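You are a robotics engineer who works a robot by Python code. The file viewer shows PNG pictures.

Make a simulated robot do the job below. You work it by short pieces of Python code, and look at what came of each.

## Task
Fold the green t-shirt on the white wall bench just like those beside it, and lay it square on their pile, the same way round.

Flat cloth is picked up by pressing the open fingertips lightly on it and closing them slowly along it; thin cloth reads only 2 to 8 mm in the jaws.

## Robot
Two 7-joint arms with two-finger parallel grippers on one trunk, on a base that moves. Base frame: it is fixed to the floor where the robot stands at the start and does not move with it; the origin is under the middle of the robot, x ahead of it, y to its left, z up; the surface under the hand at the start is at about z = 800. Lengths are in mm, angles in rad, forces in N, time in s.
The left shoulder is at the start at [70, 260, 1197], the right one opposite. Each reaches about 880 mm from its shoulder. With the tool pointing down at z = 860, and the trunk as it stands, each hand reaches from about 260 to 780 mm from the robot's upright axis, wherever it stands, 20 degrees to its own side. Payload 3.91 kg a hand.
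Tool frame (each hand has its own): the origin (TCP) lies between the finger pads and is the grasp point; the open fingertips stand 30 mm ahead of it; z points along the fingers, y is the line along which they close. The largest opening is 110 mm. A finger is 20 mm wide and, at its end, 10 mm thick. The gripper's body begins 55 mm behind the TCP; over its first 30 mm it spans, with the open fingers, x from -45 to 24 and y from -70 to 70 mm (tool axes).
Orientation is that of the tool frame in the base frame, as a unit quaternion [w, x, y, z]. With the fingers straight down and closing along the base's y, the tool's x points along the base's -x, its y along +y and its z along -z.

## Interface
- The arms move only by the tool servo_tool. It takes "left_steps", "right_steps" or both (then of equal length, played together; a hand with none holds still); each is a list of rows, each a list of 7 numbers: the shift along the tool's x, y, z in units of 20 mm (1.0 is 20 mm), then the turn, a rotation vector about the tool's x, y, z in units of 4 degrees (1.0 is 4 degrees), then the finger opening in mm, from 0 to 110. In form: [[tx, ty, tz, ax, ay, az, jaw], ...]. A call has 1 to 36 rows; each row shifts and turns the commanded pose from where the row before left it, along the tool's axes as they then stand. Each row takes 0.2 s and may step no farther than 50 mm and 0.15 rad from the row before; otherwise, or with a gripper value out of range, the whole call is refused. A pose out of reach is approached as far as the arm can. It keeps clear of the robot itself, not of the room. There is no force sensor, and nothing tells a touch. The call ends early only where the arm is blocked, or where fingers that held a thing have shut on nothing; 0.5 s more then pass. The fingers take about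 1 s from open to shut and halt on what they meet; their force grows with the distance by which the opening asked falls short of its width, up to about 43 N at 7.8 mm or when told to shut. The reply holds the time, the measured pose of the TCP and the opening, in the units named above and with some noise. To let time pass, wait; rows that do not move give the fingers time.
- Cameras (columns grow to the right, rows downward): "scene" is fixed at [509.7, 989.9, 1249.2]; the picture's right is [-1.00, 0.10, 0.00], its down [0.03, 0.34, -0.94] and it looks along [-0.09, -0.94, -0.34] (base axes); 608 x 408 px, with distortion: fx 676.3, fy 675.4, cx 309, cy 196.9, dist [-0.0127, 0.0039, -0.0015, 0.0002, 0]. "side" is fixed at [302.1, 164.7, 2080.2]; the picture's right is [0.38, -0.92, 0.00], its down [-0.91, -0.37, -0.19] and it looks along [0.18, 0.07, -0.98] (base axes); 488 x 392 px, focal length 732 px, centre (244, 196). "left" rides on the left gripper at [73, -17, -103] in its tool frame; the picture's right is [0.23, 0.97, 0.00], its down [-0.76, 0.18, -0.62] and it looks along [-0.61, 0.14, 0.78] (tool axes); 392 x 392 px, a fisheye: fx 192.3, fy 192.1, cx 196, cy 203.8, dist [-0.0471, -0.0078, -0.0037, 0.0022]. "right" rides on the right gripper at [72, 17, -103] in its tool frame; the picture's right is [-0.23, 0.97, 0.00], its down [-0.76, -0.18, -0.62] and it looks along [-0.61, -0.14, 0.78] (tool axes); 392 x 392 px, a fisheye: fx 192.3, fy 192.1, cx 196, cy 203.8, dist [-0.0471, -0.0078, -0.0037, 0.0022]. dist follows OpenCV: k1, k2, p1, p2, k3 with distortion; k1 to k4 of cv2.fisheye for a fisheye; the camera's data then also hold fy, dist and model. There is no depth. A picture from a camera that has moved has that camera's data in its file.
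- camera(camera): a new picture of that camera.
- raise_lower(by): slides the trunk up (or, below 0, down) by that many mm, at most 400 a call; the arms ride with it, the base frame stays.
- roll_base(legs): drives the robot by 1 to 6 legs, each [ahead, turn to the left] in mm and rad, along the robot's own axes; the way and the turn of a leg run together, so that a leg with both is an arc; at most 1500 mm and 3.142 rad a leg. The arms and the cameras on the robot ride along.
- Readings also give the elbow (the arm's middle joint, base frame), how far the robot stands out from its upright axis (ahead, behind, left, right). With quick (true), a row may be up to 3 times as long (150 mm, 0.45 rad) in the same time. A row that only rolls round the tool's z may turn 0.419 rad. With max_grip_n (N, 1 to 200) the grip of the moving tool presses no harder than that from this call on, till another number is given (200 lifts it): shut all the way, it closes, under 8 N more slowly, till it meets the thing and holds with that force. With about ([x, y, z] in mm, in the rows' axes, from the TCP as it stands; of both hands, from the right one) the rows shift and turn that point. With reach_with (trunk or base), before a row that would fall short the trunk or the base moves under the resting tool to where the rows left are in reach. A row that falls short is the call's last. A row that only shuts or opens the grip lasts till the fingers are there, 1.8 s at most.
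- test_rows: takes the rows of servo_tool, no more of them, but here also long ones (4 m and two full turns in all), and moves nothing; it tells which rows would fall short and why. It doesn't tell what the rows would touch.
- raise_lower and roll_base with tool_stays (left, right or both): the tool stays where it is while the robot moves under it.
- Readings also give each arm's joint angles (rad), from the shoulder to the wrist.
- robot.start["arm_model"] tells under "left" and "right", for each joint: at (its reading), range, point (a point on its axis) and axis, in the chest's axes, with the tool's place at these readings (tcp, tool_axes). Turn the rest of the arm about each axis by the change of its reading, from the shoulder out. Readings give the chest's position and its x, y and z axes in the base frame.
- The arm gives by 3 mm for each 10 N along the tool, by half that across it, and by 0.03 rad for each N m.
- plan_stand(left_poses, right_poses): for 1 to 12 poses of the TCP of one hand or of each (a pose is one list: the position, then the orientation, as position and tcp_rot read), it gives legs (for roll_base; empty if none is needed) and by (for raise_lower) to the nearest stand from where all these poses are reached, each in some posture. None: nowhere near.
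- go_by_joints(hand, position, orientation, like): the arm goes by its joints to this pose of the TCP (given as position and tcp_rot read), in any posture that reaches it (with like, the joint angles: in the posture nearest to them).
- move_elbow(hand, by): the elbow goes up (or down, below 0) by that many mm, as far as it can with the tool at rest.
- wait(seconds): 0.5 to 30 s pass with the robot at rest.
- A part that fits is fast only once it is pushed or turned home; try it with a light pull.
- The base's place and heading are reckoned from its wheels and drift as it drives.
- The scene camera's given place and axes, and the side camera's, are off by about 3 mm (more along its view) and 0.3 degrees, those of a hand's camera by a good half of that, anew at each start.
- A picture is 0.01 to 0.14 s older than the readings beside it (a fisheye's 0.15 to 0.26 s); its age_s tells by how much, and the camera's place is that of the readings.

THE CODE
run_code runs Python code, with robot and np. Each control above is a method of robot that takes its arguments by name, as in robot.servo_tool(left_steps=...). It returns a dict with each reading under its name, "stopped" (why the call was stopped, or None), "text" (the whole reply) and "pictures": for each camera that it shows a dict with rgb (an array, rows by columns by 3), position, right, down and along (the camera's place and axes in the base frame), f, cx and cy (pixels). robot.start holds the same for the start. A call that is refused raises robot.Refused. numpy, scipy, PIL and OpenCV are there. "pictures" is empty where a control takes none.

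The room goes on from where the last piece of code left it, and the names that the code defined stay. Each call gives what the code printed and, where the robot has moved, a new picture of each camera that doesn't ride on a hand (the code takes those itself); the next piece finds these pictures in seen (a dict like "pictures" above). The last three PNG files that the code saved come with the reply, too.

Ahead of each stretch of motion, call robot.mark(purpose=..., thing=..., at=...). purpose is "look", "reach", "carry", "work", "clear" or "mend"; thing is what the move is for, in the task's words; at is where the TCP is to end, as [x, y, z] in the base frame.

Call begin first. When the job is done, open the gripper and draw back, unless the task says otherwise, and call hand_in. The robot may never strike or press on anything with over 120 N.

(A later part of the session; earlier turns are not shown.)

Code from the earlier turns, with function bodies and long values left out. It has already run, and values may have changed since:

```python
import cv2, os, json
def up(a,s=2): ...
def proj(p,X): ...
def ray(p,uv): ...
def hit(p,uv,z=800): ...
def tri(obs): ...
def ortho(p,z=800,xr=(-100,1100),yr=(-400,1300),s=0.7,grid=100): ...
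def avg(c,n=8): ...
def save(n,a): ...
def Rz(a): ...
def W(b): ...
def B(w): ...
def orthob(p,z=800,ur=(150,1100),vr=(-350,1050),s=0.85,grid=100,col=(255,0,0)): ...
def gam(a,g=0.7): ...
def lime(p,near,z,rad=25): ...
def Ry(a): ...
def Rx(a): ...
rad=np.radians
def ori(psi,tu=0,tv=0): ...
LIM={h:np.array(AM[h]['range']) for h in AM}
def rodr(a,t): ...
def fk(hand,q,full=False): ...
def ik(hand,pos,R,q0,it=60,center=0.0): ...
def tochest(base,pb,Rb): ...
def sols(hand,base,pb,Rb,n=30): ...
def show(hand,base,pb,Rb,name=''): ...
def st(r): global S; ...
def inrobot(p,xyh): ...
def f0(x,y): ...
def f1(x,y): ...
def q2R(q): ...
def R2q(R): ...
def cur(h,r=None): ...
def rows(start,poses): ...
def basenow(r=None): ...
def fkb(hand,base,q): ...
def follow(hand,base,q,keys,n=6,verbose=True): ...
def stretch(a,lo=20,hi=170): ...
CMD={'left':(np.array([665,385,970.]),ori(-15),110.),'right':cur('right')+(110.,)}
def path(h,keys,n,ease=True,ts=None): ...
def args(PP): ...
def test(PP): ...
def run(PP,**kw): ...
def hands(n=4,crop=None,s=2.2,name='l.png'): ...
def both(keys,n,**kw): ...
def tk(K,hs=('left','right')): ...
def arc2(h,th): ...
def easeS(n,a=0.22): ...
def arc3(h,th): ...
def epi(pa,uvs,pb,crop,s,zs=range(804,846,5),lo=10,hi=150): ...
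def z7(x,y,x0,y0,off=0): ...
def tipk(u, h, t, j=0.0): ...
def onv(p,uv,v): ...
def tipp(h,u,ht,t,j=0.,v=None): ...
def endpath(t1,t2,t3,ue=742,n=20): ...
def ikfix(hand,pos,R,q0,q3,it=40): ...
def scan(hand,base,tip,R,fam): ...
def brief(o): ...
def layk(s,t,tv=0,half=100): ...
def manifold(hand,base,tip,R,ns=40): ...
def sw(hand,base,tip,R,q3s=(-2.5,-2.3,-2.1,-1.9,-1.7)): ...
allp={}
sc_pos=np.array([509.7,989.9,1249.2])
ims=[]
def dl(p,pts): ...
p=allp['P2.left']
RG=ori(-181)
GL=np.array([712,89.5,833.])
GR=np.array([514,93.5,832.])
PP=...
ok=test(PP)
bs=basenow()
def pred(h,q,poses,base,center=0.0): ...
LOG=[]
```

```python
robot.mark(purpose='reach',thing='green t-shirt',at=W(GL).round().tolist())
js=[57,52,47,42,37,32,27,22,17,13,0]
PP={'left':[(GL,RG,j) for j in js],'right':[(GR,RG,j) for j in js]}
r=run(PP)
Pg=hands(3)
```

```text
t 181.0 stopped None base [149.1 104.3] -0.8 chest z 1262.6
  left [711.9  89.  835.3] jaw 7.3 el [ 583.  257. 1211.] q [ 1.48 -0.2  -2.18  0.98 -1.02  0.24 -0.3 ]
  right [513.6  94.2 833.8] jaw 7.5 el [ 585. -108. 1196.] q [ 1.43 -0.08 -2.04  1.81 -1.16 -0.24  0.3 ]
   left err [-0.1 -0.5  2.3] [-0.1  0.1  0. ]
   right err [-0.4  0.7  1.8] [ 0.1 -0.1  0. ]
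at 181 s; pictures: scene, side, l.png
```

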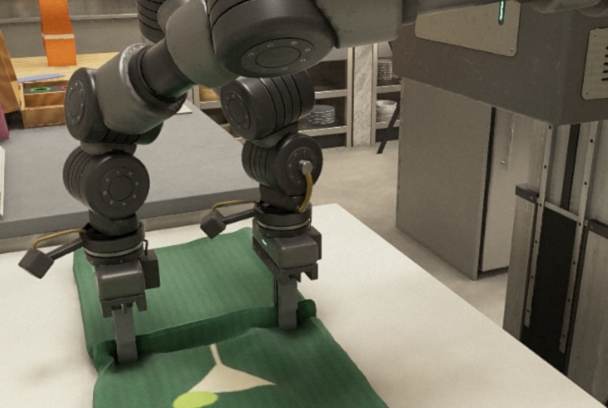

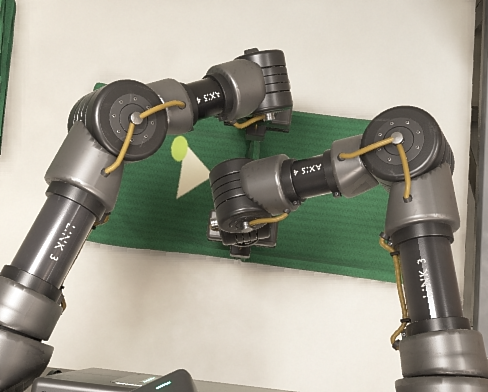

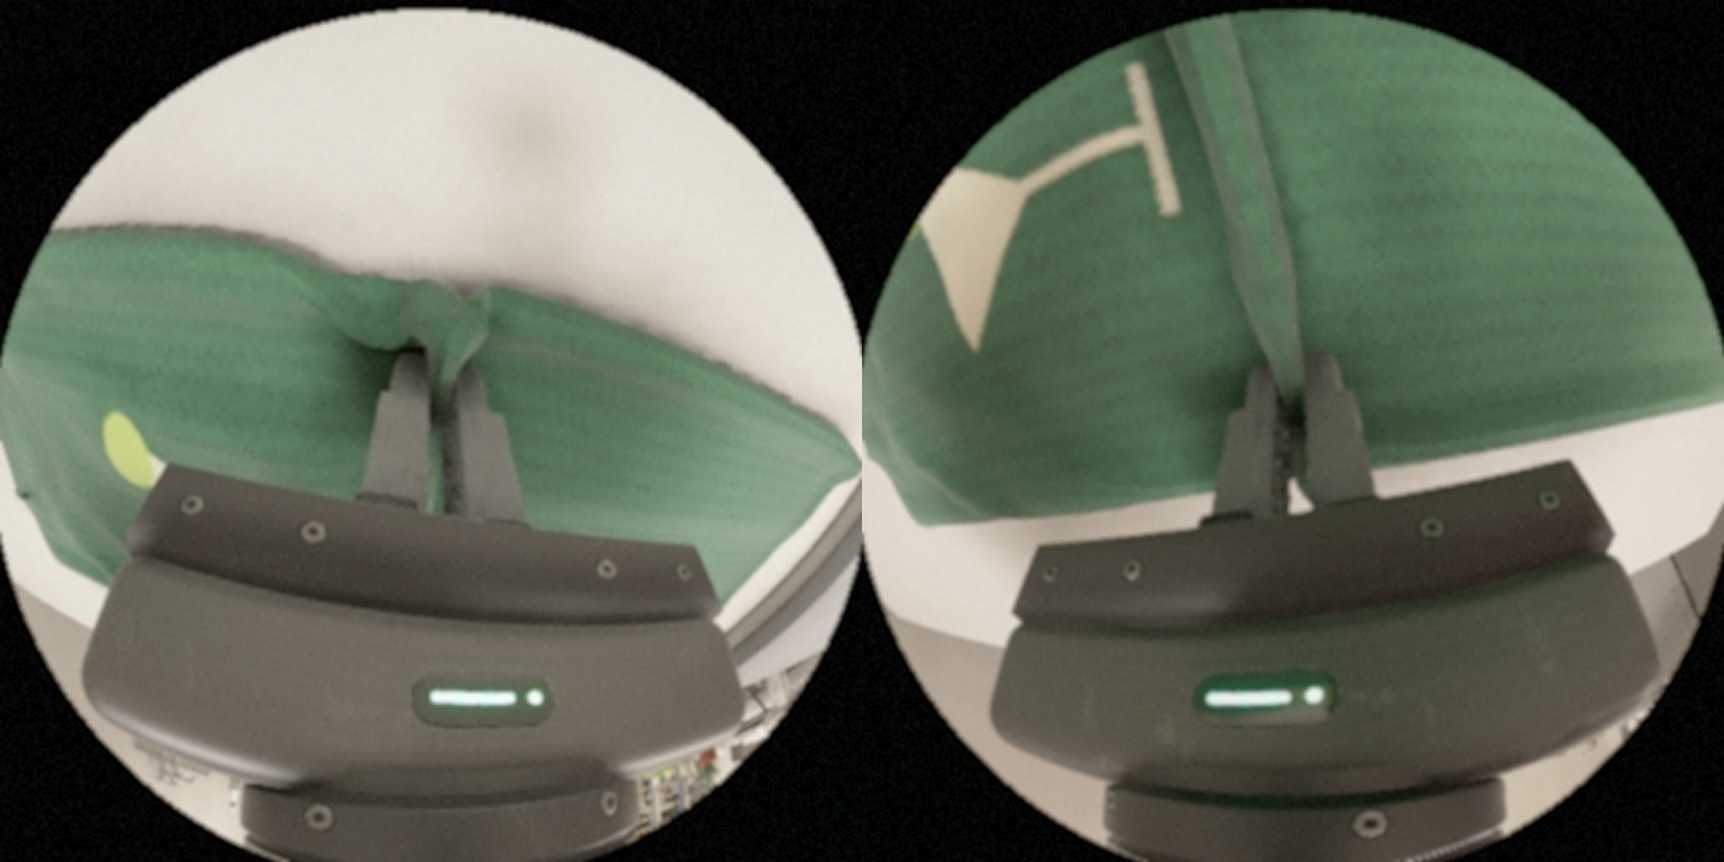

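```python
HALF=99.
def pair(c,yaw,t,half=HALF,j=0):
    "c: tips' midpoint, yaw: direction of lay (deg, bench), t: lean"
    R=Rz(rad(yaw))@ori(-90,t); n=Rz(rad(yaw))@np.array([0,half,0.]); c=np.array(c,float)
    return {'left':(c+n-30*R[:,2],R,j),'right':(c-n-30*R[:,2],R,j)}
def pairs(L): return {h:[x[h] for x in L] for h in ('left','right')}
def margin(h,q): return np.minimum(q-LIM[h][:,0],LIM[h][:,1]-q)
def sim(q,PP,base,c=0.06,show=True,every=3):
    q={h:np.array(q[h]) for h in q}; res={}
    for h in PP:
        o=pred(h,q[h],PP[h],base,c); q[h]=o[-1][0]
        el=np.array([fkb(h,base,x[0])[2][3] for x in o]); mm=np.array([margin(h,x[0]) for x in o]); e=max(x[1] for x in o)
        res[h]=(e,el[:,1].max(),mm.min(0))
        if show: print('  ',h,'emax %.3f'%e,'elv',el[::every,1].round().astype(int),'min margins',mm.min(0).round(2),'qend',q[h].round(2))
    return q,res
def reb(x,b0,b1):  # carry a pose from base b1 to base b0
    p,R,j=x; pc_,Rc=tochest(b1,p,R); Rh=Rz(rad(b0[2])); return (Rh@pc_+[b0[0],b0[1],b0[3]],Rh@Rc,j)
def layc(s):  # tips' midpoint along the lay
    return np.array([560+s*0.998,681+s*0.07,np.interp(s,[0,100,200,280,330],[1205,1115,1015,925,870])])
def layp(s0,s1,leans,n):
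    return pairs([pair(layc(s),4,np.interp(s,*leans)) for s in np.linspace(s0,s1,n+1)[1:]])
def liftp(bs,bA,t0,n=30,zc=1228):
    c0=np.r_[(GL+GR)[:2]/2,803]; y0=np.degrees(np.arctan2(*(GL-GR)[1::-1]))-90
    e=pair(np.r_[layc(0)[:2],zc],4,t0); eL=reb(e['left'],bs,(bA[0],bA[1],bA[2],bs[3])); eR=reb(e['right'],bs,(bA[0],bA[1],bA[2],bs[3]))
    c1=(eL[0]+eR[0])/2+30*eL[1][:,2]; y1=4-bA[2]+bs[2]
    L=[]
    for a in np.linspace(0,1,13)[1:]: L.append(pair(c0+[0,0,a*370],y0,0))
    for a in np.linspace(0,1,n-11)[1:]: L.append(pair((c0+[0,0,370])*(1-a)+c1*a,y0*(1-a)+y1*a,t0*a))
    return pairs(L),c1,y1
bs=basenow(); qn={h:np.array(S[h+'_joint angles']) for h in ('left','right')}
print('single stand')
for bB,le in [((255,420,20,1262),([0,80,160,240,330],[-22,-20,-14,-6,8])),((262,435,17.5,1262),([0,80,160,240,330],[-25,-25,-18,-10,4]))]:
    PL,c1,y1=liftp(bs,bB,le[1][0]); print(bB,c1.round(),y1)
    q,_=sim(qn,PL,bs); q,_=sim(q,layp(0,330,le,22),bB,every=2)
print('two stands')
for bB,d,sm,le in [((268,450,15,1262),130,190,([0,190,330],[0,-15,0])),((274,475,12,1262),130,200,([0,200,330],[0,-18,-2]))]:
    bA=(bB[0]-d*np.cos(rad(bB[2])),bB[1]-d*np.sin(rad(bB[2])),bB[2],bB[3])
    PL,c1,y1=liftp(bs,bA,le[1][0]); print(np.round(bA),c1.round(),y1)
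    q,_=sim(qn,PL,bs); q,_=sim(q,layp(0,sm,le,14),bA,every=2)
    P_=layp(0,sm,le,1); mv={h:[reb(P_[h][0],bA,tuple(np.array(bA)*(1-a)+np.array(bB)*a)) for a in np.linspace(0,1,8)] for h in P_}
    q,_=sim(q,mv,bA,show=False); q,_=sim(q,layp(sm,330,le,10),bB,every=1)
```

```text
single stand
(255, 420, 20, 1262) [ 525.  237. 1228.] -16.78636485438928
   left emax 0.000 elv [266 283 288 280 277 308 335 363 393 427] min margins [0.44 0.23 0.28 0.68 0.1  0.91 2.16] qend [ 2.53  0.32 -2.28  1.84 -1.36  1.1   0.84]
   right emax 0.000 elv [-110 -114 -125 -143 -159 -175 -188 -193 -187 -166] min margins [0.65 0.33 0.57 0.42 0.24 0.96 2.11] qend [ 2.32  0.02 -1.76  1.71 -0.97  1.05 -0.89]
   left emax 0.000 elv [867 861 853 848 844 837 831 821 812 802 783] min margins [0.53 0.32 0.23 0.47 0.16 0.99 2.09] qend [ 1.52 -0.08 -2.33  0.51 -0.94  0.54  0.56]
   right emax 0.000 elv [322 329 337 346 355 365 374 384 394 402 412] min margins [0.71 0.19 0.25 0.73 0.46 1.04 1.27] qend [ 1.58 -0.21 -2.31  0.76 -0.99  0.38 -1.73]
(262, 435, 17.5, 1262) [ 507.  241. 1228.] -14.286364854389278
   left emax 0.000 elv [266 283 288 280 277 308 336 364 396 433] min margins [0.43 0.23 0.29 0.62 0.1  0.87 2.1 ] qend [ 2.54  0.34 -2.28  1.89 -1.36  1.14  0.9 ]
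   right emax 0.000 elv [-110 -114 -125 -143 -159 -179 -193 -199 -192 -168] min margins [0.66 0.33 0.57 0.42 0.24 0.93 2.1 ] qend [ 2.3   0.02 -1.74  1.71 -0.95  1.08 -0.9 ]
   left emax 0.000 elv [881 871 858 853 850 844 838 828 819 810 794] min margins [0.52 0.36 0.21 0.54 0.16 0.95 2.03] qend [ 1.54 -0.04 -2.34  0.58 -0.99  0.57  0.6 ]
   right emax 0.000 elv [322 329 338 348 359 370 380 391 402 412 423] min margins [0.73 0.14 0.18 0.64 0.47 1.   1.24] qend [ 1.57 -0.27 -2.39  0.68 -0.97  0.54 -1.77]
two stands
[ 142.  416.   15. 1262.] [ 621.  242. 1228.] -11.786364854389278
   left emax 0.000 elv [266 283 288 280 281 329 374 416 454 487] min margins [0.5  0.23 0.44 0.73 0.13 1.21 2.02] qend [ 2.47  0.48 -2.13  1.78 -1.34  0.74  0.98]
   right emax 0.000 elv [-110 -114 -125 -143 -152 -150 -144 -135 -119  -96] min margins [0.5  0.24 0.57 0.42 0.24 1.09 1.77] qend [ 2.46 -0.16 -1.99  1.5  -1.04  0.92 -1.23]
   left emax 0.268 elv [891 875 856 831 798 747 759] min margins [0.58 0.36 0.03 0.64 0.03 0.91 2.01] qend [ 1.86 -0.03 -2.54  0.78 -1.1   1.09  0.62]
   right emax 0.108 elv [334 344 356 372 392 416 419] min margins [0.58 0.03 0.03 0.53 0.38 0.78 1.14] qend [ 1.81 -0.37 -2.54  0.57 -1.08  1.2  -1.87]
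   left emax 0.000 elv [872 867 861 855 848 840 831 819 805 786] min margins [1.06 0.38 0.23 0.54 0.15 1.39 2.2 ] qend [ 1.54 -0.02 -2.33  0.58 -1.06  0.6   0.58]
   right emax 0.000 elv [382 387 393 398 405 411 419 427 437 447] min margins [1.09 0.06 0.08 0.49 0.3  1.29 1.17] qend [ 1.54 -0.34 -2.48  0.53 -0.98  0.72 -1.83]
[ 147.  448.   12. 1262.] [ 602.  237. 1228.] -8.786364854389278
   left emax 0.000 elv [266 283 288 280 282 333 380 424 463 498] min margins [0.48 0.23 0.44 0.62 0.14 1.21 1.88] qend [ 2.49  0.51 -2.08  1.89 -1.33  0.73  1.12]
   right emax 0.000 elv [-110 -114 -125 -143 -153 -152 -149 -142 -128 -107] min margins [0.5  0.28 0.57 0.42 0.24 1.12 1.77] qend [ 2.47 -0.12 -1.95  1.57 -1.04  0.89 -1.24]
   left emax 0.342 elv [920 904 883 857 823 768 779] min margins [0.56 0.38 0.03 0.64 0.04 0.89 1.87] qend [ 1.86 -0.01 -2.54  0.83 -1.08  1.12  0.71]
   right emax 0.139 elv [336 347 361 380 404 427 429] min margins [0.58 0.03 0.03 0.54 0.38 0.76 1.09] qend [ 1.79 -0.37 -2.54  0.57 -1.08  1.21 -1.91]
   left emax 0.000 elv [883 878 874 869 864 858 851 843 834 822] min margins [1.08 0.46 0.31 0.72 0.15 1.36 2.15] qend [ 1.58  0.06 -2.26  0.75 -1.09  0.51  0.66]
   right emax 0.000 elv [395 400 406 411 417 424 430 438 447 455] min margins [1.1  0.04 0.05 0.5  0.32 1.22 1.16] qend [ 1.54 -0.36 -2.51  0.54 -0.96  0.77 -1.84]
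at 181 s; pictures: none, as the robot has not moved
```

```python
for hd,v,tE in [(20,410,10),(20,400,12),(22,405,12),(18,415,8),(16,425,8),(16,410,12),(24,395,16),(14,425,10)]:
    u=258-16+58*np.cos(rad(hd))-110*np.sin(rad(hd)); bB=(u,v,hd,1262)
    le=([0,80,160,240,330],[-26,-22,-13,-3,tE])
    PL,c1,y1=liftp(bs,bB,le[1][0]); print(np.round(bB),tE)
    q,_=sim(qn,PL,bs,show=False); q,_=sim(q,layp(0,330,le,22),bB,every=3)
```

```text
[ 259.  410.   20. 1262.] 10
   left emax 0.000 elv [845 841 839 840 838 831 819 789] min margins [0.53 0.41 0.19 0.62 0.14 0.93 2.18] qend [ 1.54  0.01 -2.22  0.65 -0.94  0.39  0.56]
   right emax 0.000 elv [321 332 345 359 372 385 398 413] min margins [0.73 0.18 0.27 0.75 0.46 0.99 1.29] qend [ 1.58 -0.22 -2.3   0.78 -0.99  0.33 -1.71]
[ 259.  400.   20. 1262.] 12
   left emax 0.000 elv [837 833 832 834 832 824 818 798] min margins [0.52 0.47 0.17 0.69 0.13 0.93 2.22] qend [ 1.55  0.07 -2.18  0.73 -0.92  0.32  0.56]
   right emax 0.000 elv [320 332 345 359 372 385 397 411] min margins [0.73 0.15 0.26 0.73 0.46 0.97 1.31] qend [ 1.58 -0.25 -2.3   0.77 -0.99  0.3  -1.69]
[ 255.  405.   22. 1262.] 12
   left emax 0.000 elv [828 824 822 823 820 811 803 774] min margins [0.54 0.36 0.17 0.53 0.14 0.91 2.24] qend [ 1.52 -0.05 -2.24  0.57 -0.91  0.42  0.53]
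   right emax 0.000 elv [321 332 345 358 371 384 395 408] min margins [0.74 0.24 0.3  0.82 0.45 0.99 1.33] qend [ 1.59 -0.17 -2.27  0.86 -0.99  0.25 -1.67]
[ 263.  415.   18. 1262.] 8
   left emax 0.000 elv [862 857 855 856 854 848 833 801] min margins [0.51 0.47 0.22 0.65 0.14 0.95 2.12] qend [ 1.56  0.07 -2.21  0.72 -0.97  0.38  0.58]
   right emax 0.000 elv [321 332 346 360 373 386 401 421] min margins [0.73 0.12 0.22 0.65 0.46 0.98 1.26] qend [ 1.57 -0.29 -2.34  0.69 -0.99  0.43 -1.74]
[ 267.  425.   16. 1262.] 8
   left emax 0.000 elv [882 877 874 874 872 866 854 829] min margins [0.5  0.55 0.25 0.58 0.15 0.96 2.04] qend [ 1.58  0.15 -2.17  0.88 -0.97  0.29  0.65]
   right emax 0.000 elv [321 333 347 361 374 387 402 422] min margins [0.72 0.09 0.23 0.66 0.47 0.98 1.25] qend [ 1.57 -0.31 -2.34  0.7  -0.99  0.43 -1.75]
[ 267.  410.   16. 1262.] 12
   left emax 0.000 elv [870 866 864 865 863 858 855 843] min margins [0.49 0.64 0.22 0.6  0.13 0.96 2.1 ] qend [ 1.58  0.24 -2.13  0.99 -0.93  0.18  0.66]
   right emax 0.000 elv [320 332 346 361 374 388 400 415] min margins [0.72 0.07 0.23 0.68 0.47 0.96 1.29] qend [ 1.57 -0.33 -2.33  0.71 -0.98  0.34 -1.71]
[ 250.  395.   24. 1262.] 16
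   left emax 0.000 elv [806 801 800 801 798 786 789 774] min margins [0.56 0.35 0.13 0.55 0.13 0.88 2.32] qend [ 1.51 -0.05 -2.2   0.58 -0.86  0.35  0.52]
   right emax 0.000 elv [321 332 344 358 370 383 392 402] min margins [0.74 0.28 0.32 0.84 0.45 1.   1.39] qend [ 1.6  -0.12 -2.25  0.94 -0.99  0.13 -1.61]
[ 272.  425.   14. 1262.] 10
   left emax 0.000 elv [893 888 885 885 883 878 871 856] min margins [0.48 0.67 0.25 0.53 0.14 0.97 2.  ] qend [ 1.59  0.27 -2.13  1.05 -0.95  0.17  0.7 ]
   right emax 0.000 elv [320 333 347 362 375 389 402 420] min margins [0.72 0.05 0.23 0.66 0.47 0.96 1.26] qend [ 1.57 -0.35 -2.34  0.7  -0.98  0.39 -1.74]
at 181 s; pictures: none, as the robot has not moved
```

```python
PP={'left':path('left',[(GL+[0.5,0,385],RG,0)],17),'right':path('right',[(GR+[-0.5,0,386],RG,0)],17)}
if test(PP):
    robot.mark(purpose='work',thing='green t-shirt',at=W(GL+[0,0,385]).round().tolist())
    bs=basenow(); q0={h:np.array(S[h+'_joint angles']) for h in PP}
    for h in PP: print(h,pred(h,q0[h],PP[h],bs,0.06)[-1][0].round(2))
    r=run(PP); LOG.append((bs,q0,PP,{h:np.array(S[h+'_joint angles']) for h in PP},basenow()))
    Ph=hands(3); pc=avg('scene',4); save('b.png',gam(up(pc['rgb'],2),0.75))
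```

```text
left_steps 17 max step 28.9 mm 0.000 rad
right_steps 17 max step 28.9 mm 0.000 rad
every row is in reach
left [ 2.23 -0.19 -2.12  1.1  -1.29  0.88 -0.35]
right [ 2.34  0.06 -1.68  1.99 -1.16  0.66  0.47]
t 185.1 stopped None base [149.1 104.3] -0.8 chest z 1263.0
  left [ 712.    89.2 1218.2] jaw 7.3 el [ 516.  260. 1481.] q [ 2.25 -0.19 -2.15  1.13 -1.23  0.9  -0.3 ]
  right [ 513.8   93.2 1217.2] jaw 7.5 el [ 496. -156. 1518.] q [ 2.31  0.06 -1.65  2.   -1.19  0.65  0.47]
   left err [-0.5 -0.3  0.2] [ 0.2 -0.  -0.1]
   right err [ 0.3 -0.3 -0.8] [0.2 0.1 0.1]
at 186 s; pictures: scene, side, l.png, b.png
```

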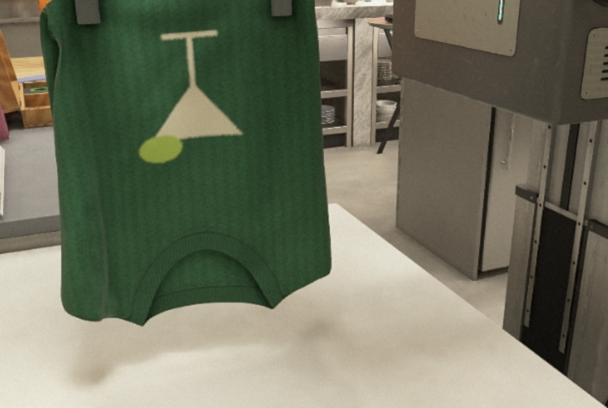

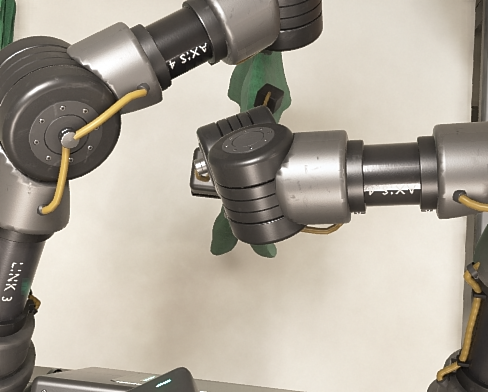

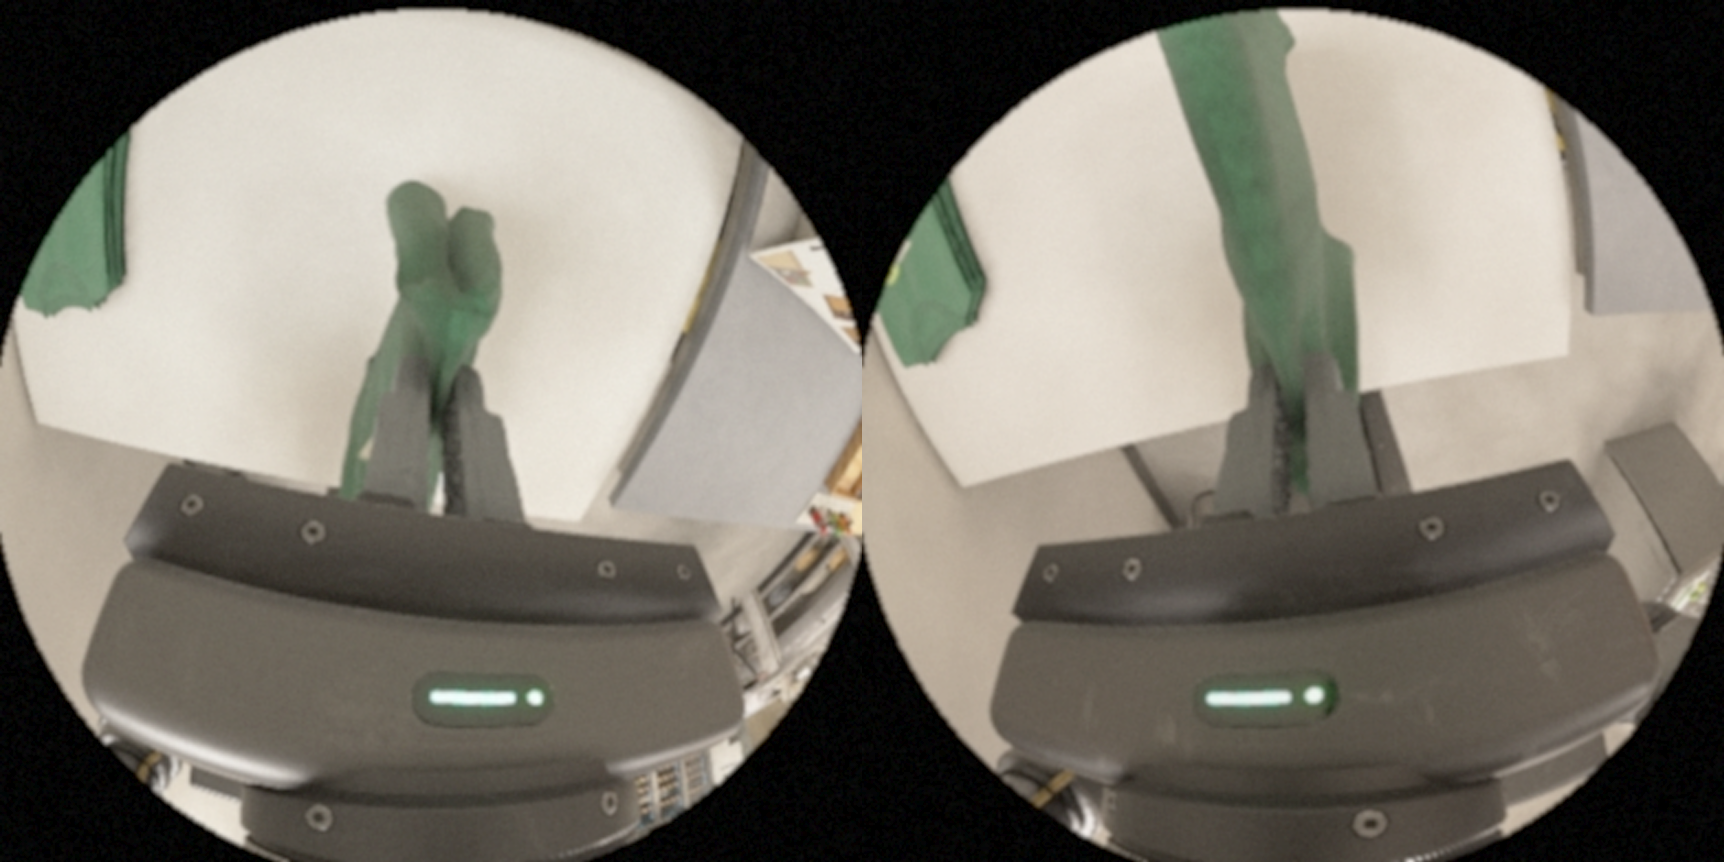

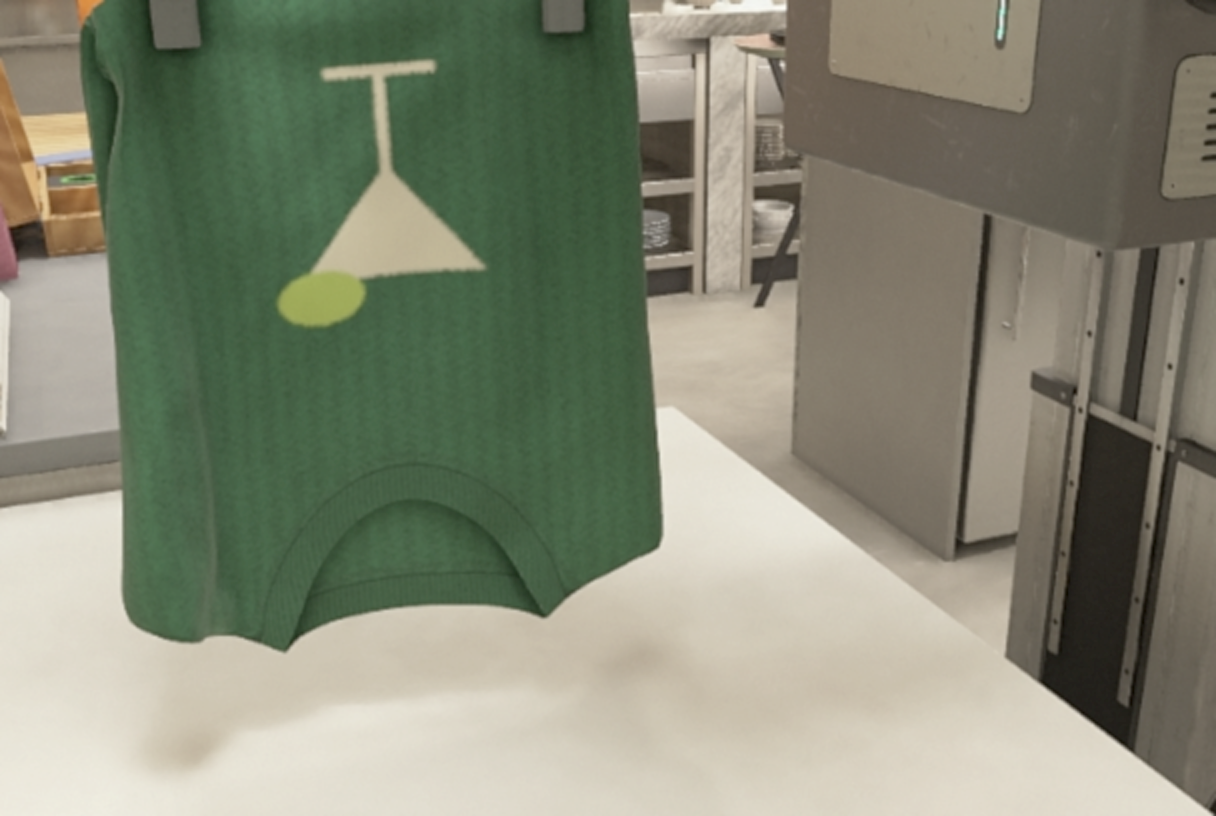

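```python
def onplane(p,px,v):
    d=B(ray(p,np.array(px,float))); o=B(p['position']); return o+d*(v-o[1])/d[1]
for nm,px in [('Ltip',(178,47)),('Rtip',(563,31)),('foot',(379,69)),('lime',(321,298)),('colL',(286,652)),('colR',(546,617)),('shL',(128,615)),('shR',(662,542))]:
    print(nm,[onplane(pc,(np.array(px)+0.5)/2-0.5,v).round() for v in (100,130)])
bB=(259,410,20,1263); bs=basenow()
def turnp(bs,bB,t0,zc,n):
    pl,pr=CMD['left'][0],CMD['right'][0]; c0=(pl+pr)/2-[0,0,30]; y0=np.degrees(np.arctan2(*(pl-pr)[1::-1]))-90
    e=pair(np.r_[layc(0)[:2],zc],4,t0); eL=reb(e['left'],bs,bB); eR=reb(e['right'],bs,bB)
    c1=(eL[0]+eR[0])/2+30*eL[1][:,2]; y1=4-bB[2]+bs[2]; L=[]
    for a in easeS(n): L.append(pair(c0*(1-a)+c1*a+[0,0,0],y0*(1-a)+y1*a,t0*a**2,half=99.5))
    return pairs(L)
PP=turnp(bs,bB,-26,1215,22); qn={h:np.array(S[h+'_joint angles']) for h in PP}
print(PP['left'][-1][0].round(),PP['right'][-1][0].round())
q,_=sim(qn,PP,bs); test(PP)
```

```text
Ltip [array([ 714.,  100., 1187.]), array([ 716.,  130., 1190.])]
Rtip [array([ 515.,  100., 1189.]), array([ 526.,  130., 1191.])]
foot [array([ 616.,  100., 1173.]), array([ 623.,  130., 1176.])]
lime [array([ 654.,  100., 1055.]), array([ 659.,  130., 1063.])]
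colL [array([690., 100., 848.]), array([693., 130., 865.])]
colR [array([532., 100., 837.]), array([542., 130., 855.])]
shL [array([772., 100., 889.]), array([772., 130., 904.])]
shR [array([454., 100., 874.]), array([467., 130., 890.])]
[ 567.  339. 1242.] [ 510.  149. 1242.]
   left emax 0.000 elv [264 295 343 379 405 424 439 443] min margins [0.47 0.22 0.21 0.7  0.09 0.88 2.23] qend [ 2.5   0.29 -2.36  1.81 -1.36  1.13  0.77]
   right emax 0.000 elv [-154 -154 -157 -166 -172 -169 -150 -137] min margins [0.59 0.41 0.8  0.48 0.29 0.95 2.12] qend [ 2.26  0.01 -1.76  1.68 -0.94  1.06 -0.88]
left_steps 22 max step 17.4 mm 0.087 rad
right_steps 22 max step 6.3 mm 0.087 rad
every row is in reach
at 186 s; pictures: scene, side
```

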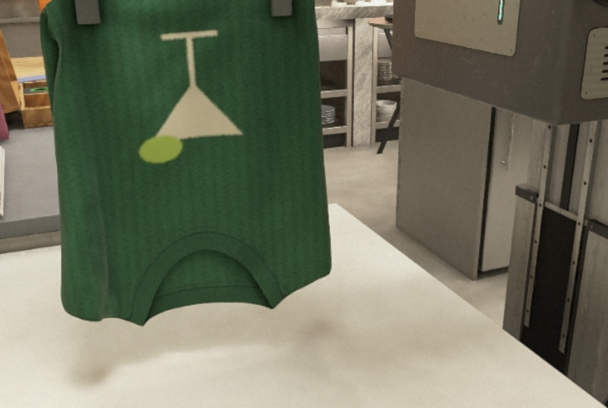

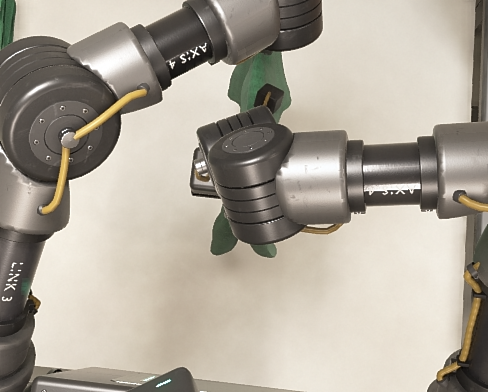

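```python
robot.mark(purpose='carry',thing='green t-shirt',at=W(PP['left'][-1][0]).round().tolist())
q0=qn
r=run(PP); LOG.append((bs,q0,PP,{h:np.array(S[h+'_joint angles']) for h in PP},basenow()))
print(S['stands out'],S['robot x, y, heading'])
Ph2=hands(3)
```

```text
t 191.3 stopped None base [149.1 104.3] -0.8 chest z 1262.7
  left [ 567.3  340.1 1242. ] jaw 7.0 el [ 456.  438. 1551.] q [ 2.52  0.27 -2.4   1.82 -1.31  1.15  0.79]
  right [ 510.6  148.8 1240.6] jaw 7.3 el [ 514. -138. 1495.] q [ 2.24  0.01 -1.74  1.68 -0.98  1.04 -0.9 ]
   left err [-0.1  0.8  0. ] [-0.   0.3  0.1]
   right err [ 0.6  0.1 -1.4] [ 0.1 -0.  -0.2]
[560.0, 280.0, 410.0, 320.0] [113.1, 142.6, 0.276]
at 192 s; pictures: scene, side, l.png
```

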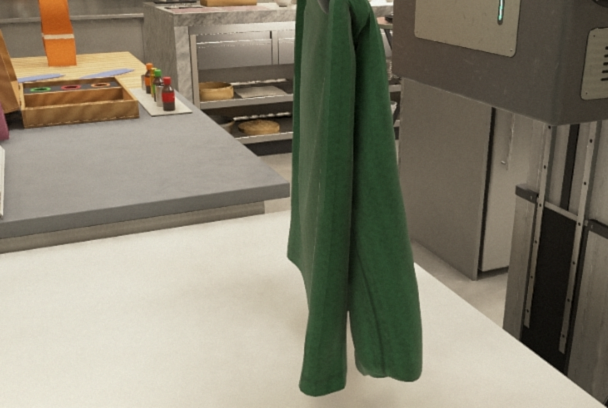

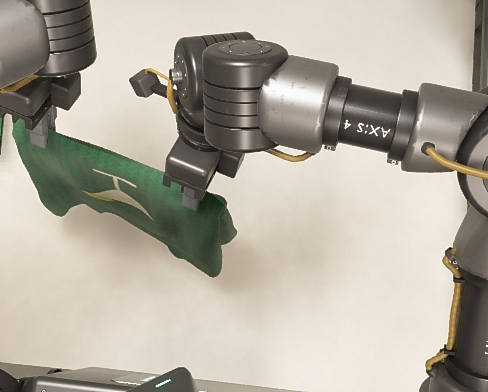

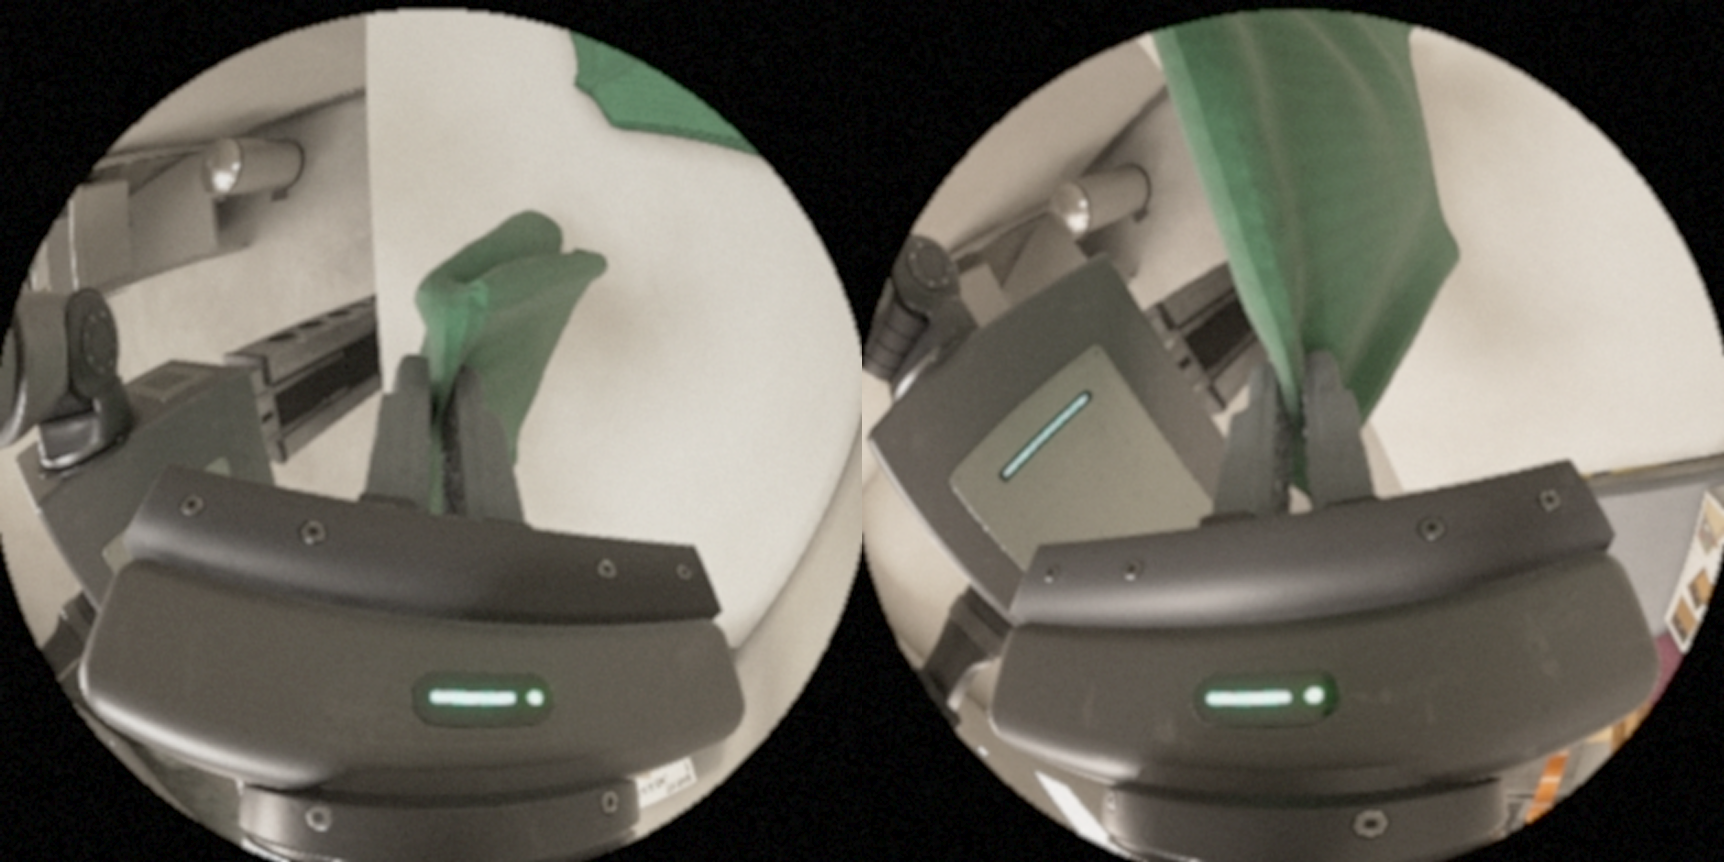

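```python
bs=basenow()
for tE in (10,6,3):
    le=([0,80,160,240,330],[-26,-22,-13,-3,tE])
    P_=layp(0,330,le,24); PPt={h:[reb(x,bs,bB) for x in P_[h]] for h in P_}
    print(tE); test(PPt)
def drive(b,legs,n=20):
    u,v,h=b[0],b[1],rad(b[2]); out=[(u,v,h)]
    for a,t in legs:
        for i in range(n):
            h2=h+t/n/2; u+=a/n*np.cos(h2); v+=a/n*np.sin(h2); h+=t/n; out.append((u,v,h))
    return np.array(out)
def clear_(tr):
    loc={h:tochest(bs,cur(h)[0],np.eye(3))[0] for h in ('left','right')}
    el=tochest(bs,B(S['left_elbow']),np.eye(3))[0]
    def wp(xy): return np.c_[tr[:,0]+xy[0]*np.cos(tr[:,2])-xy[1]*np.sin(tr[:,2]),tr[:,1]+xy[0]*np.sin(tr[:,2])+xy[1]*np.cos(tr[:,2])]
    print(' column umax',max(wp(c)[:,0].max() for c in [(-58,110),(-58,-110),(-200,110),(-200,-110)]).round(),'elbow vmax',wp(el)[:,1].max().round(),'wrist vmax',wp(loc['left']+[100,50,0])[:,1].max().round(),
          'bin dist',np.hypot(tr[:,0]+687,tr[:,1]-724).min().round(),'umin',tr[:,0].min().round(),'right hand min v',wp(loc['right']+[0,-60,0])[wp(loc['right'])[:,1].argmin()].round())
from scipy.optimize import fsolve
b0=(149.1,104.3,-0.8); tgt=np.array([261,412.5,20])
for th in (-50,-60,-70):
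    def legs_(x): return [(-x[0],rad(th)),(-x[0]*1.0,rad(tgt[2]-b0[2]-th)),(x[1],0)]
    x=fsolve(lambda x:drive(b0,legs_(x))[-1,:2]-tgt[:2],[200,300]); print(th,np.round(legs_(x),2).tolist()); clear_(drive(b0,legs_(x)))
for th in (-50,-60,-70):
    def legs_(x): return [(-60,rad(th)),(-x[0],0),(-60,rad(tgt[2]-b0[2]-th)),(x[1],0)]
    x=fsolve(lambda x:drive(b0,legs_(x))[-1,:2]-tgt[:2],[200,300]); print(th,np.round(legs_(x),2).tolist()); clear_(drive(b0,legs_(x)))
```

```text
10
left_steps 24 max step 26.2 mm 0.035 rad
right_steps 24 max step 26.2 mm 0.035 rad
every row is in reach
6
left_steps 24 max step 26.2 mm 0.030 rad
right_steps 24 max step 26.2 mm 0.030 rad
every row is in reach
3
left_steps 24 max step 26.2 mm 0.030 rad
right_steps 24 max step 26.2 mm 0.030 rad
left hand would fall short: row 24 (row 24: joint 3 at its end (1 is at the shoulder); short by 13.0 mm and 0.017 rad; another posture of the arm reaches the last pose; with reach_with the robot looks for a place from which the rows are in reach)
-50 [[-203.08, -0.87], [-203.08, 1.24], [502.93, 0.0]]
 column umax 244.0 elbow vmax 836.0 wrist vmax 865.0 bin dist 678.0 umin -212.0 right hand min v [194. -95.]
-60 [[-188.14, -1.05], [-188.14, 1.41], [455.84, 0.0]]
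 column umax 244.0 elbow vmax 836.0 wrist vmax 865.0 bin dist 699.0 umin -167.0 right hand min v [ 164. -123.]
-70 [[-177.41, -1.22], [-177.41, 1.58], [416.18, 0.0]]
 column umax 244.0 elbow vmax 836.0 wrist vmax 865.0 bin dist 718.0 umin -130.0 right hand min v [ 126. -142.]
-50 [[-60.0, -0.87], [-187.51, 0.0], [-60.0, 1.24], [358.61, 0.0]]
 column umax 244.0 elbow vmax 836.0 wrist vmax 865.0 bin dist 750.0 umin -76.0 right hand min v [ 319. -155.]
-60 [[-60.0, -1.05], [-173.41, 0.0], [-60.0, 1.41], [316.51, 0.0]]
 column umax 244.0 elbow vmax 836.0 wrist vmax 865.0 bin dist 774.0 umin -36.0 right hand min v [ 269. -186.]
-70 [[-60.0, -1.22], [-166.36, 0.0], [-60.0, 1.58], [277.78, 0.0]]
 column umax 244.0 elbow vmax 836.0 wrist vmax 865.0 bin dist 798.0 umin -0.0 right hand min v [ 215. -207.]
at 192 s; pictures: scene, side
```

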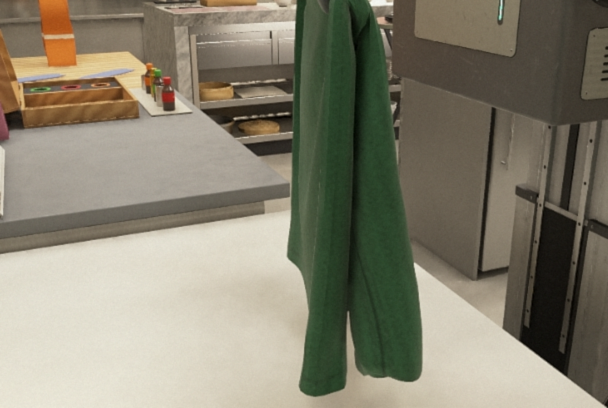

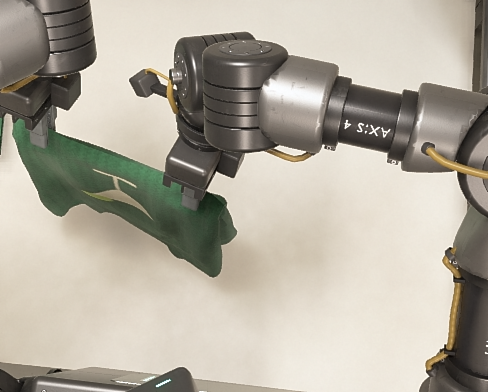

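```python
th=-65
def legs_(x): return [(-x[0],rad(th)),(-x[0],rad(tgt[2]-b0[2]-th)),(x[1],0)]
x=fsolve(lambda x:drive(b0,legs_(x))[-1,:2]-tgt[:2],[200,300]); x[1]-=80
legs=[[float(a),float(t)] for a,t in legs_(x)]; print(legs); tr=drive(b0,legs); clear_(tr)
e=tr[-1]; Lend=reb(CMD['left'],(e[0]-2,e[1]-2.5,np.degrees(e[2]),bs[3]),bs)[0]
robot.mark(purpose='carry',thing='green t-shirt',at=W(Lend).round().tolist())
REL={h:tochest(bs,CMD[h][0],CMD[h][1]) for h in CMD}
r=robot.roll_base(legs=legs); st(r); print(r['text'][:300]); print(basenow(),e)
for h in CMD: CMD[h]=(cur(h)[0],cur(h)[1],0)
Ph3=hands(6)
```

```text
[[-182.3177619866783, -1.1344640137963142], [-182.3177619866783, 1.4974924982111346], [355.23422311497023, 0.0]]
 column umax 169.0 elbow vmax 809.0 wrist vmax 838.0 bin dist 709.0 umin -148.0 right hand min v [ 146. -134.]
t 201.0 stopped None base [191.5 399.1] 21.0 chest z 1262.8
  left [ 490.7  777.5 1242.7] jaw 6.8 el [ 353.  828. 1551.] q [ 2.52  0.27 -2.4   1.83 -1.31  1.14  0.8 ]
  right [ 508.9  579.6 1241.9] jaw 7.0 el [ 619.  316. 1495.] q [ 2.25  0.01 -1.74  1.67 -0.98  1.05 -0.91]
t: 201.0
left_position: [248.1, 885.3, 1242.7]
left_tcp_rot: [-0.127, 0.548, 0.806, -0.184]
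left_gripper_width: 6.8
left_joint angles: [2.522, 0.271, -2.395, 1.826, -1.309, 1.141, 0.798]
left_elbow: [102.0, 894.9, 1551.0]
right_position: [322.1, 700.8, 1241.9]
right_tcp_rot: [-0.126, 0.547, 0.807, -
(np.float64(190.2283681613669), np.float64(401.4869088110638), np.float64(21.043327140095087), np.float64(1262.8)) [185.82459034 385.13838853   0.34906585]
at 203 s; pictures: scene, side, l.png
```

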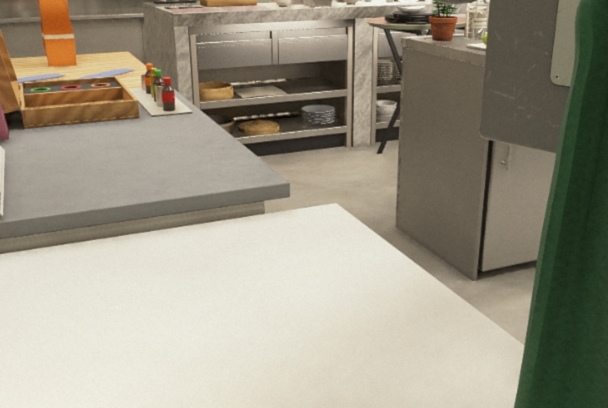

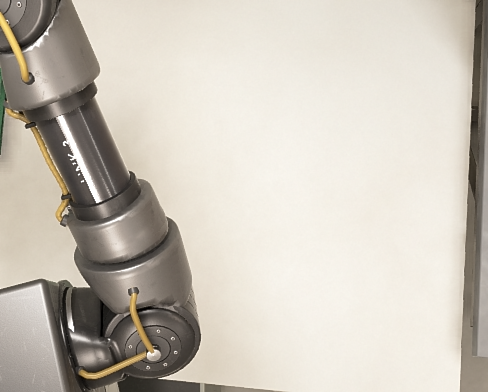

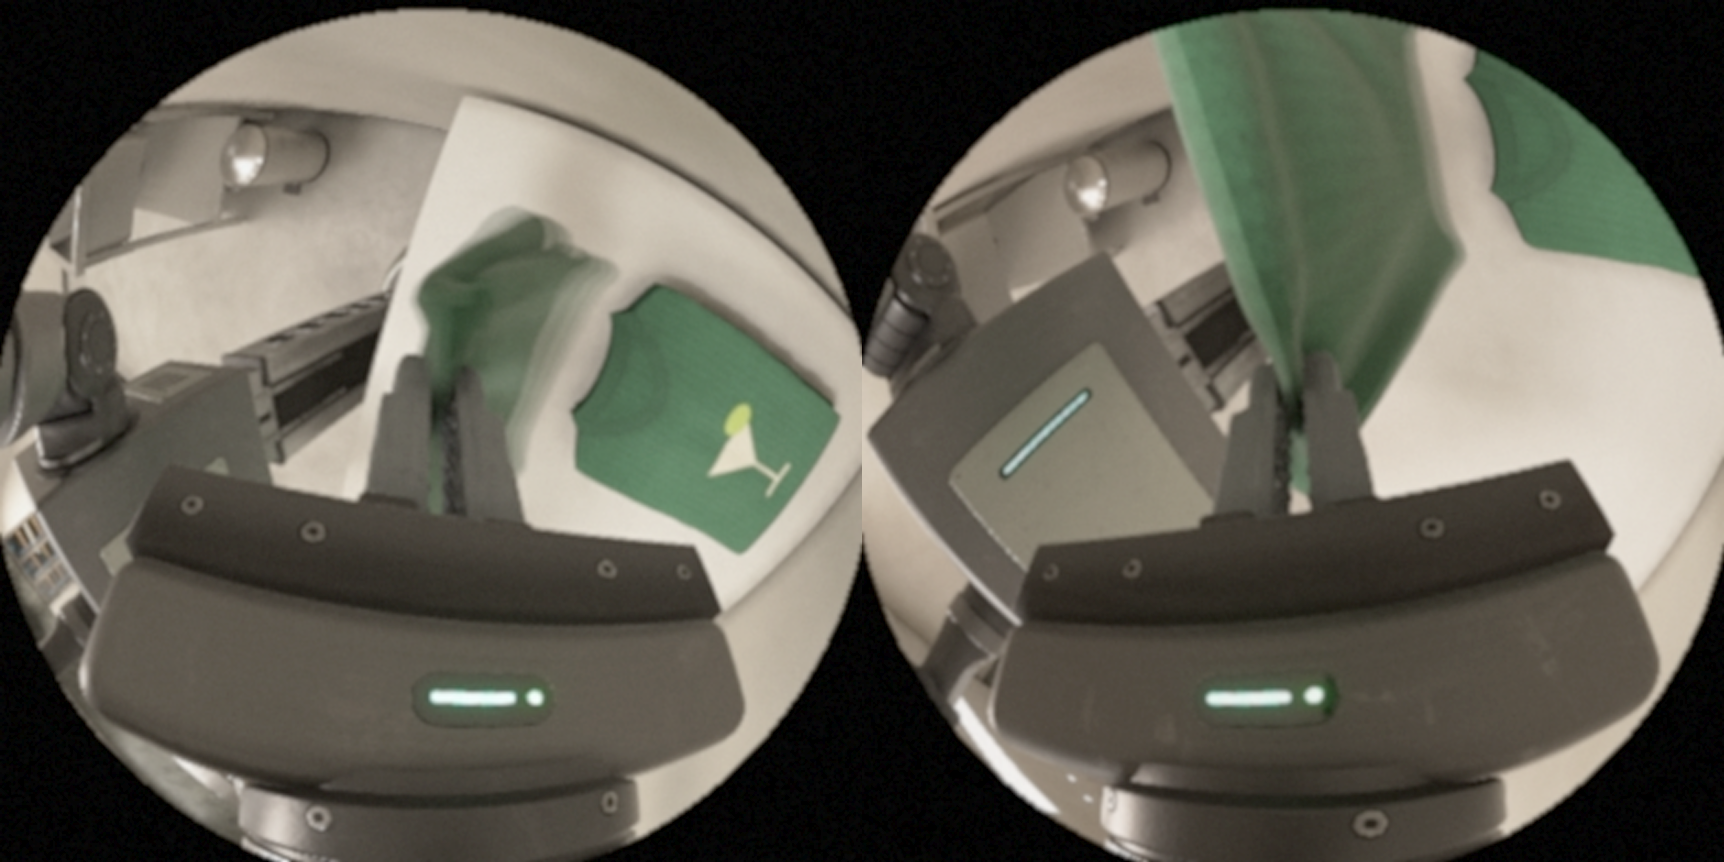

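```python
Ph3={c:avg(c,8) for c in ('left','right')}
a=orthob(Ph3['left'],850,(480,980),(480,920),1.8,50); b=orthob(Ph3['right'],850,(480,980),(480,920),1.8,50)
save('a.png',gam(np.hstack([a,b]),0.8))
save('b.png',gam(orthob(Ph3['left'],801,(200,1100),(300,1050),1.1,50),1.0))
# triangulate the features seen by both
for nm,pl,pr in [('colL',(612,315),(1467-862,78)),('colR',(573,412),(1491-862,192))]:
    print(nm,B(tri([Ph3['left'],Ph3['right']],[np.array(pl)/2.2,np.array(pr)/2.2])) if False else '',B(hit(Ph3['left'],np.array(pl)/2.2,850)).round(),B(hit(Ph3['right'],np.array(pr)/2.2,850)).round())
```

```text
colL  [548. 758. 850.] [551. 751. 850.]
colR  [565. 622. 850.] [562. 611. 850.]
at 203 s; pictures: a.png, b.png
```

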